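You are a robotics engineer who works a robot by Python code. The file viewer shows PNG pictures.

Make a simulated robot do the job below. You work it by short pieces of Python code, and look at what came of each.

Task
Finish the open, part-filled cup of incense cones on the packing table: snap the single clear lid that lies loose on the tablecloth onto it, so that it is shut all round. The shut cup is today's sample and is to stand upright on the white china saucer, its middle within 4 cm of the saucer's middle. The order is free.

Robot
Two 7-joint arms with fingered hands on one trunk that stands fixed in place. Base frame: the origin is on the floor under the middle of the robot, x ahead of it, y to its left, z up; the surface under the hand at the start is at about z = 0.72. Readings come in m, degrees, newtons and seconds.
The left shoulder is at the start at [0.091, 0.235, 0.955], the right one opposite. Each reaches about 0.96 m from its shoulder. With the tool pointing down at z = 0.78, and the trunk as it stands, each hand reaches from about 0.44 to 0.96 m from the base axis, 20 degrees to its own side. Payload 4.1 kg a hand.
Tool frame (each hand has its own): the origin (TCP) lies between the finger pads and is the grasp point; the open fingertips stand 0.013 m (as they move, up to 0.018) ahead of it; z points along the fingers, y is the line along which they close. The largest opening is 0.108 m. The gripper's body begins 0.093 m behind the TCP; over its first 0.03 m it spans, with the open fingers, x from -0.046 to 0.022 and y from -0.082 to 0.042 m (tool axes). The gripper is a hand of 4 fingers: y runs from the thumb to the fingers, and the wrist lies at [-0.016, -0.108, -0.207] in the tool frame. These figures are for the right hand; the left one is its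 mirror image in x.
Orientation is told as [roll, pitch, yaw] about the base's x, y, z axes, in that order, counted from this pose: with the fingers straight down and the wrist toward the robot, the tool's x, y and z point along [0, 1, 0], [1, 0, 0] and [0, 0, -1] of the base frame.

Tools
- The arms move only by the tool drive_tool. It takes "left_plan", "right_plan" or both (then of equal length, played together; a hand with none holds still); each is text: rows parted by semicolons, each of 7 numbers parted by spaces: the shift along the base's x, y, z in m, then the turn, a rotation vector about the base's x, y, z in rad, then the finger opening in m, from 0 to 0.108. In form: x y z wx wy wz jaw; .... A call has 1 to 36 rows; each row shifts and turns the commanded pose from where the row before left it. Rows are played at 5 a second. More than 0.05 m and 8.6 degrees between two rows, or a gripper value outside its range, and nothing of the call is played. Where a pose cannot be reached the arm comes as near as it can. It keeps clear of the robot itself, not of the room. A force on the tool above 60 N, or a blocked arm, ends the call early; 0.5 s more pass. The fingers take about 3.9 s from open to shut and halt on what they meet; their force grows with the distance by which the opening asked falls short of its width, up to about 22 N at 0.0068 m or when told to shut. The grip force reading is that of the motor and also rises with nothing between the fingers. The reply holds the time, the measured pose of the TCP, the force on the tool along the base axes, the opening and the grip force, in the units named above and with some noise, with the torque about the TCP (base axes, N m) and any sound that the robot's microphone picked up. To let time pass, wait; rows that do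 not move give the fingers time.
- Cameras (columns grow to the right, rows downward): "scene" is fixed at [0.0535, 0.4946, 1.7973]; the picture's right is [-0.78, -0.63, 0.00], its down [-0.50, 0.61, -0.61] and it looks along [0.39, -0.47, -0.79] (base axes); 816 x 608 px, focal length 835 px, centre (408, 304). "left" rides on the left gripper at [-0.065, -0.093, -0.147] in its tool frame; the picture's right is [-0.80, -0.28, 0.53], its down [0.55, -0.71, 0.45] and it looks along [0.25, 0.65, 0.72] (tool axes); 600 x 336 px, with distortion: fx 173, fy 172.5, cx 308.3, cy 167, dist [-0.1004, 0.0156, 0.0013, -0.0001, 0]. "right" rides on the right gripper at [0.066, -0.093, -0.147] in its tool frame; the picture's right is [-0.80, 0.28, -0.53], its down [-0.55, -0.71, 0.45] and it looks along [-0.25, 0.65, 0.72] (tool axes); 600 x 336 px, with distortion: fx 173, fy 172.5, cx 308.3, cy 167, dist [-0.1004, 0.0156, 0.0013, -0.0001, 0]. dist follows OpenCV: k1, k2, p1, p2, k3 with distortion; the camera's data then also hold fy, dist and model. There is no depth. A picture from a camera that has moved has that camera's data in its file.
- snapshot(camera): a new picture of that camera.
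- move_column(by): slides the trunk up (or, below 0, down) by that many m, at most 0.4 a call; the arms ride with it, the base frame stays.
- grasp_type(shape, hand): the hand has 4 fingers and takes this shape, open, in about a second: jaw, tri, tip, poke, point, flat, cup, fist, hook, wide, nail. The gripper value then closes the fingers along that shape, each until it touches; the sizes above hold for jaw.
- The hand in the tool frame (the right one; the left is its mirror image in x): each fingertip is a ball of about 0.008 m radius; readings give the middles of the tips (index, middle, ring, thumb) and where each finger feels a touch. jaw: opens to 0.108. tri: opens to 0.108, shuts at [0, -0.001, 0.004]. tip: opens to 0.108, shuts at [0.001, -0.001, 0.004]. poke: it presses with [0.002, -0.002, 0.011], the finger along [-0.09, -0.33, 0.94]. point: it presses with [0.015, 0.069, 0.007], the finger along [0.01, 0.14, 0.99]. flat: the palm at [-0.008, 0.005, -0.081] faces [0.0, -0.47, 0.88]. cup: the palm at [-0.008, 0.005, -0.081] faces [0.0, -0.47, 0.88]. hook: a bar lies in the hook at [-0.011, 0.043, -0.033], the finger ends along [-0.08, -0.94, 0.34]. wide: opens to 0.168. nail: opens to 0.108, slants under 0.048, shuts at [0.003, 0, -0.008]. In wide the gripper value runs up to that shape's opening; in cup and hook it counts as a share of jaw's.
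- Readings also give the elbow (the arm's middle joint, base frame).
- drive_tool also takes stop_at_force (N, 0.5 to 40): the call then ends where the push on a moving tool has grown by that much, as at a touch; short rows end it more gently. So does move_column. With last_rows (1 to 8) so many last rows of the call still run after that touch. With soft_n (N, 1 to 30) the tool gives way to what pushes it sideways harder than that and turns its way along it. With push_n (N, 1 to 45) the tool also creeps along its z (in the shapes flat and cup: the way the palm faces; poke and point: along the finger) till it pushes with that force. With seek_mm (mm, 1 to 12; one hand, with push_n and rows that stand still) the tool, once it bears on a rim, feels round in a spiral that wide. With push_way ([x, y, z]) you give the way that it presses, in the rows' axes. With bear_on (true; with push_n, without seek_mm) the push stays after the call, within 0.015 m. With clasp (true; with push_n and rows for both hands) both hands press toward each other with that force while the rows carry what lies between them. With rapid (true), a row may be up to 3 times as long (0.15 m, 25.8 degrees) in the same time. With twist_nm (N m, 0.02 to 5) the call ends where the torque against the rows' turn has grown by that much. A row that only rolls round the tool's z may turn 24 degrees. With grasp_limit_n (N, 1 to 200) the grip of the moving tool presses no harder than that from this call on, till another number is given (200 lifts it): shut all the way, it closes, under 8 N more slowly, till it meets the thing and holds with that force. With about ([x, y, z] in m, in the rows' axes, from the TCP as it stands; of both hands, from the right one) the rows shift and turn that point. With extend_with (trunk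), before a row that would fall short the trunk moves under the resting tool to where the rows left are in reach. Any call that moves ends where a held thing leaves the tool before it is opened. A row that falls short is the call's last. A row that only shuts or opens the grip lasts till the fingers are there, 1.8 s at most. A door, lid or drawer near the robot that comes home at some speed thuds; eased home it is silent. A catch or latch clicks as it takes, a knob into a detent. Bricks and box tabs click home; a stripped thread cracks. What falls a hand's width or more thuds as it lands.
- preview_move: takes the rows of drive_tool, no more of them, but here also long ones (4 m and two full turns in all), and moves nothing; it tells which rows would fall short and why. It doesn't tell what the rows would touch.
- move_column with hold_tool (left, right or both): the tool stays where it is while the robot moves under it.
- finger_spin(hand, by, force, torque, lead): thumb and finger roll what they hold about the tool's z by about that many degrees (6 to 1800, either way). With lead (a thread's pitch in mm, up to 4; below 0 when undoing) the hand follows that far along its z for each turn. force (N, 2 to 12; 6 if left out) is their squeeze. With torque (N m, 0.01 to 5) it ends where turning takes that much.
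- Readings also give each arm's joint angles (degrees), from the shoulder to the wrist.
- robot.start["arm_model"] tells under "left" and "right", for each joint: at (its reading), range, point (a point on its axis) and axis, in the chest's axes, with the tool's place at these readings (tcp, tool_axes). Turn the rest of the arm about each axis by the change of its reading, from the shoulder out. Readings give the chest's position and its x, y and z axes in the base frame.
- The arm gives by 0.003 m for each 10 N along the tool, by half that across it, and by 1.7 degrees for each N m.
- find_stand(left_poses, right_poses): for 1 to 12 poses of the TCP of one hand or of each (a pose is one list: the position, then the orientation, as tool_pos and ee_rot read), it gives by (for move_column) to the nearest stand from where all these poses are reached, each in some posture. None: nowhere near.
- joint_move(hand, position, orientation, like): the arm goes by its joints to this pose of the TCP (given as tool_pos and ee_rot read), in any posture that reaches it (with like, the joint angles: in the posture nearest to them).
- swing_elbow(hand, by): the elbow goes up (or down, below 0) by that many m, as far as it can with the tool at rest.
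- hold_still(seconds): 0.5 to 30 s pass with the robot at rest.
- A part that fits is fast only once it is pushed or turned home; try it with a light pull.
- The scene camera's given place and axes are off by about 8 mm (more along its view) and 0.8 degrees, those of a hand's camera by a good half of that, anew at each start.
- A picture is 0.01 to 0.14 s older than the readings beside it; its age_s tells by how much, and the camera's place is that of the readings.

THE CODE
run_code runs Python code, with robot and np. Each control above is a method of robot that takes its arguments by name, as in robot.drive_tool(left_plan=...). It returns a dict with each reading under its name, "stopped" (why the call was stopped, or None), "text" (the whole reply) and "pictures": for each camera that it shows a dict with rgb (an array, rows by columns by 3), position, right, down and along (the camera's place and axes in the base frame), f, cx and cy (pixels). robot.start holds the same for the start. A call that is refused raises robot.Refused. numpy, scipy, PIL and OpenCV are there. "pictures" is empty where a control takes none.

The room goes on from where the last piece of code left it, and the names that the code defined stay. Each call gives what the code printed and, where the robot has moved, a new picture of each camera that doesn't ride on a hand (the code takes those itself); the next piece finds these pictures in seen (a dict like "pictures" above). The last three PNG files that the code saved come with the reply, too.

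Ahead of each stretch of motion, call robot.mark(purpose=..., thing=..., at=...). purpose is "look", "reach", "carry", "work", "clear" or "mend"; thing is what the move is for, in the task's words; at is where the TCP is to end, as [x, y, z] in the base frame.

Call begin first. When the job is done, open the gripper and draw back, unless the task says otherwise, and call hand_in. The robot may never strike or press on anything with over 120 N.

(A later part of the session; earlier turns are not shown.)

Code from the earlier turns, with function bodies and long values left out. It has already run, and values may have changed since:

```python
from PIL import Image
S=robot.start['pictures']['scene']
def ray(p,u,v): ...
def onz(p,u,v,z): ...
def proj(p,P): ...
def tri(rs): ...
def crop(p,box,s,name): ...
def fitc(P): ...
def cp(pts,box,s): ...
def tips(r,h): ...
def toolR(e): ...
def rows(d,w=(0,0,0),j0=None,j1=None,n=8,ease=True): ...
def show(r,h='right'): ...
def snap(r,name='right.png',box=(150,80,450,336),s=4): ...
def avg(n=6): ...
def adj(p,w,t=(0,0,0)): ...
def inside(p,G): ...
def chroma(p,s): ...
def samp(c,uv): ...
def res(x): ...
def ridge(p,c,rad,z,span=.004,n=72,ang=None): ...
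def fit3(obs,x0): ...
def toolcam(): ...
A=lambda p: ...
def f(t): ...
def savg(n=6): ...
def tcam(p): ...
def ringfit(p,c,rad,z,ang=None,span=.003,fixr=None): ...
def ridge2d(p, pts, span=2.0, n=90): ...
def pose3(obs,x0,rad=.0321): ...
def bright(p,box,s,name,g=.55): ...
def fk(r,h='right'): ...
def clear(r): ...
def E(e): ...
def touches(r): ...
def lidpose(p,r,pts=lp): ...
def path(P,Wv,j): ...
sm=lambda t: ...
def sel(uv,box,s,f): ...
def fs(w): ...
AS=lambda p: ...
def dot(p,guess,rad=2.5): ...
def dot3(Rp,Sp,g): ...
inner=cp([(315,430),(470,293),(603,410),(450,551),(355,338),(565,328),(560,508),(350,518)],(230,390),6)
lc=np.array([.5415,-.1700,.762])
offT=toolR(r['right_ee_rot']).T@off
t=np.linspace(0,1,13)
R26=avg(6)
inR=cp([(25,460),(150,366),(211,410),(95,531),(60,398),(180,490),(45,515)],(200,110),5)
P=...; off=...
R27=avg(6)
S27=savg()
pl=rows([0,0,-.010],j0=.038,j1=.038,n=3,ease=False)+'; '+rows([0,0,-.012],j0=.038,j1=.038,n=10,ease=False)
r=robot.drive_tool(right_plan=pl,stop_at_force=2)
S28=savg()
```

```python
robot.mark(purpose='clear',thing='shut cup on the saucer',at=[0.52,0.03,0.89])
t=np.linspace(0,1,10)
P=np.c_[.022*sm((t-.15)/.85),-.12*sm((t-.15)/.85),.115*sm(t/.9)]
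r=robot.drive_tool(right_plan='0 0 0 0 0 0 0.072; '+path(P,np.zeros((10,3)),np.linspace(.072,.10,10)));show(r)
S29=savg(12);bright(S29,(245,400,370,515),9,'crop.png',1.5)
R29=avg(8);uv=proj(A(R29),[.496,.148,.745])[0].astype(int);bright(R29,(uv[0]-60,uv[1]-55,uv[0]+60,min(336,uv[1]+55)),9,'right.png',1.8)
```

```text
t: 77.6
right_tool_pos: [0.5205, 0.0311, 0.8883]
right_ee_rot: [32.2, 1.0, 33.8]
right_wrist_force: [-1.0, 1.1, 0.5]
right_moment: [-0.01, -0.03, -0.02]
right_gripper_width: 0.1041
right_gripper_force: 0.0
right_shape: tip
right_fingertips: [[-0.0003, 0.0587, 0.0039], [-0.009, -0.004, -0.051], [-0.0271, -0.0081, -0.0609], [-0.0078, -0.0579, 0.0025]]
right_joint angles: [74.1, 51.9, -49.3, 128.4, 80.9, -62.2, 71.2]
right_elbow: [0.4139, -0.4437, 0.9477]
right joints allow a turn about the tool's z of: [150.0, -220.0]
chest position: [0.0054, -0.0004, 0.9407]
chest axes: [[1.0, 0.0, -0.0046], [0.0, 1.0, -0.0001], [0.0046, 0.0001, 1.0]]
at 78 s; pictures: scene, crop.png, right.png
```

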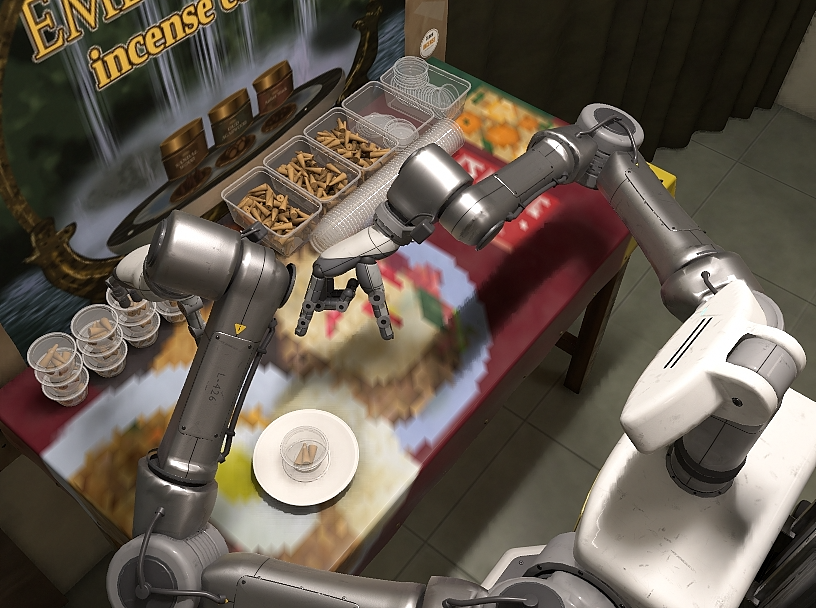

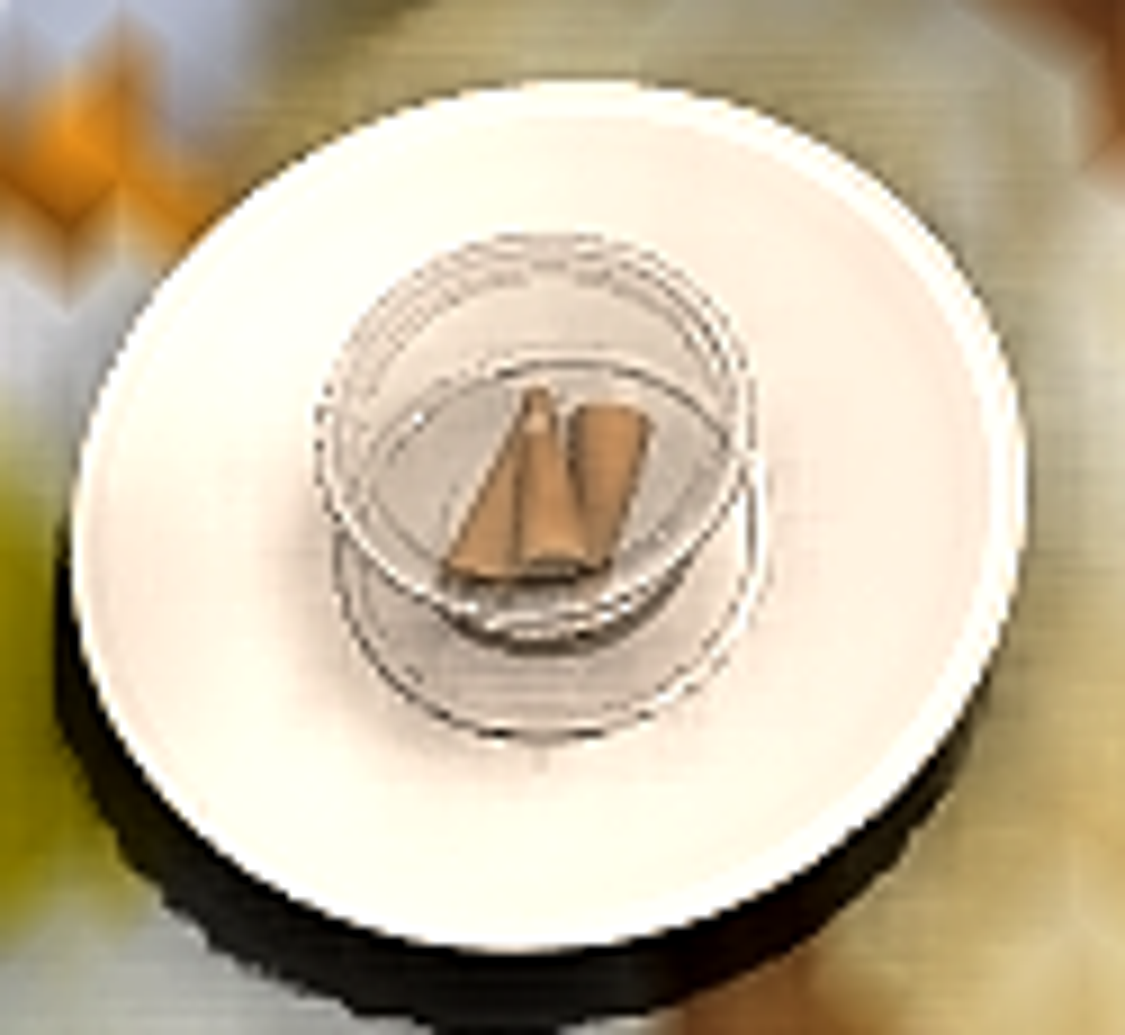

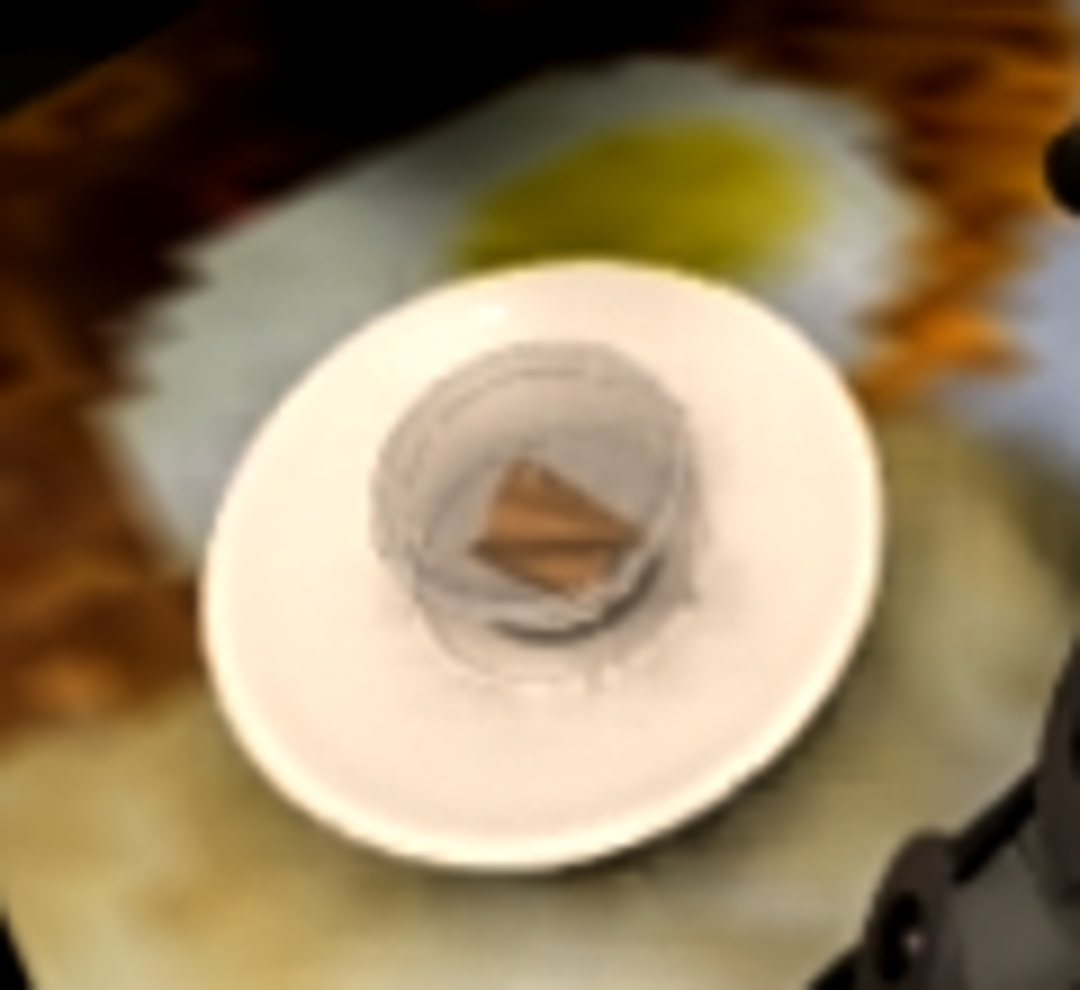

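```python
c=onz(AS(S29),*cp([(538,425)],(245,400),9)[0],.7635);s_=onz(AS(S29),*cp([(552,545)],(245,400),9)[0],.726)
print(c,s_,np.hypot(*(c-s_)[:2]))
Image.fromarray(np.clip(abs(S29['rgb'].astype(int)-S['rgb'].astype(int))*3,0,255).astype(np.uint8)).save('crop.png')
```

```text
[0.49560221 0.14780447 0.7635    ] [0.49559062 0.14927518 0.726     ] 0.0014707595382035612
at 78 s; pictures: crop.png
```

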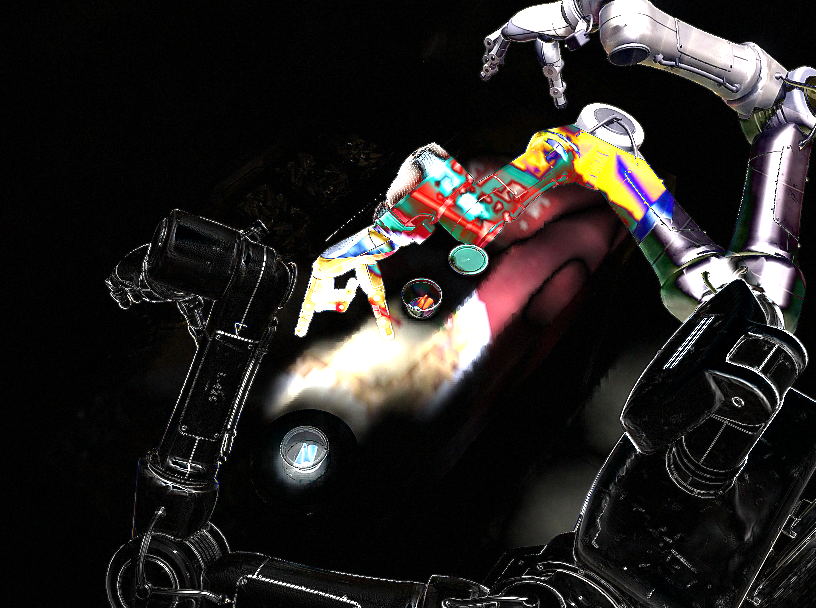

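Request:
hand_in()

```text
Handed in.
```

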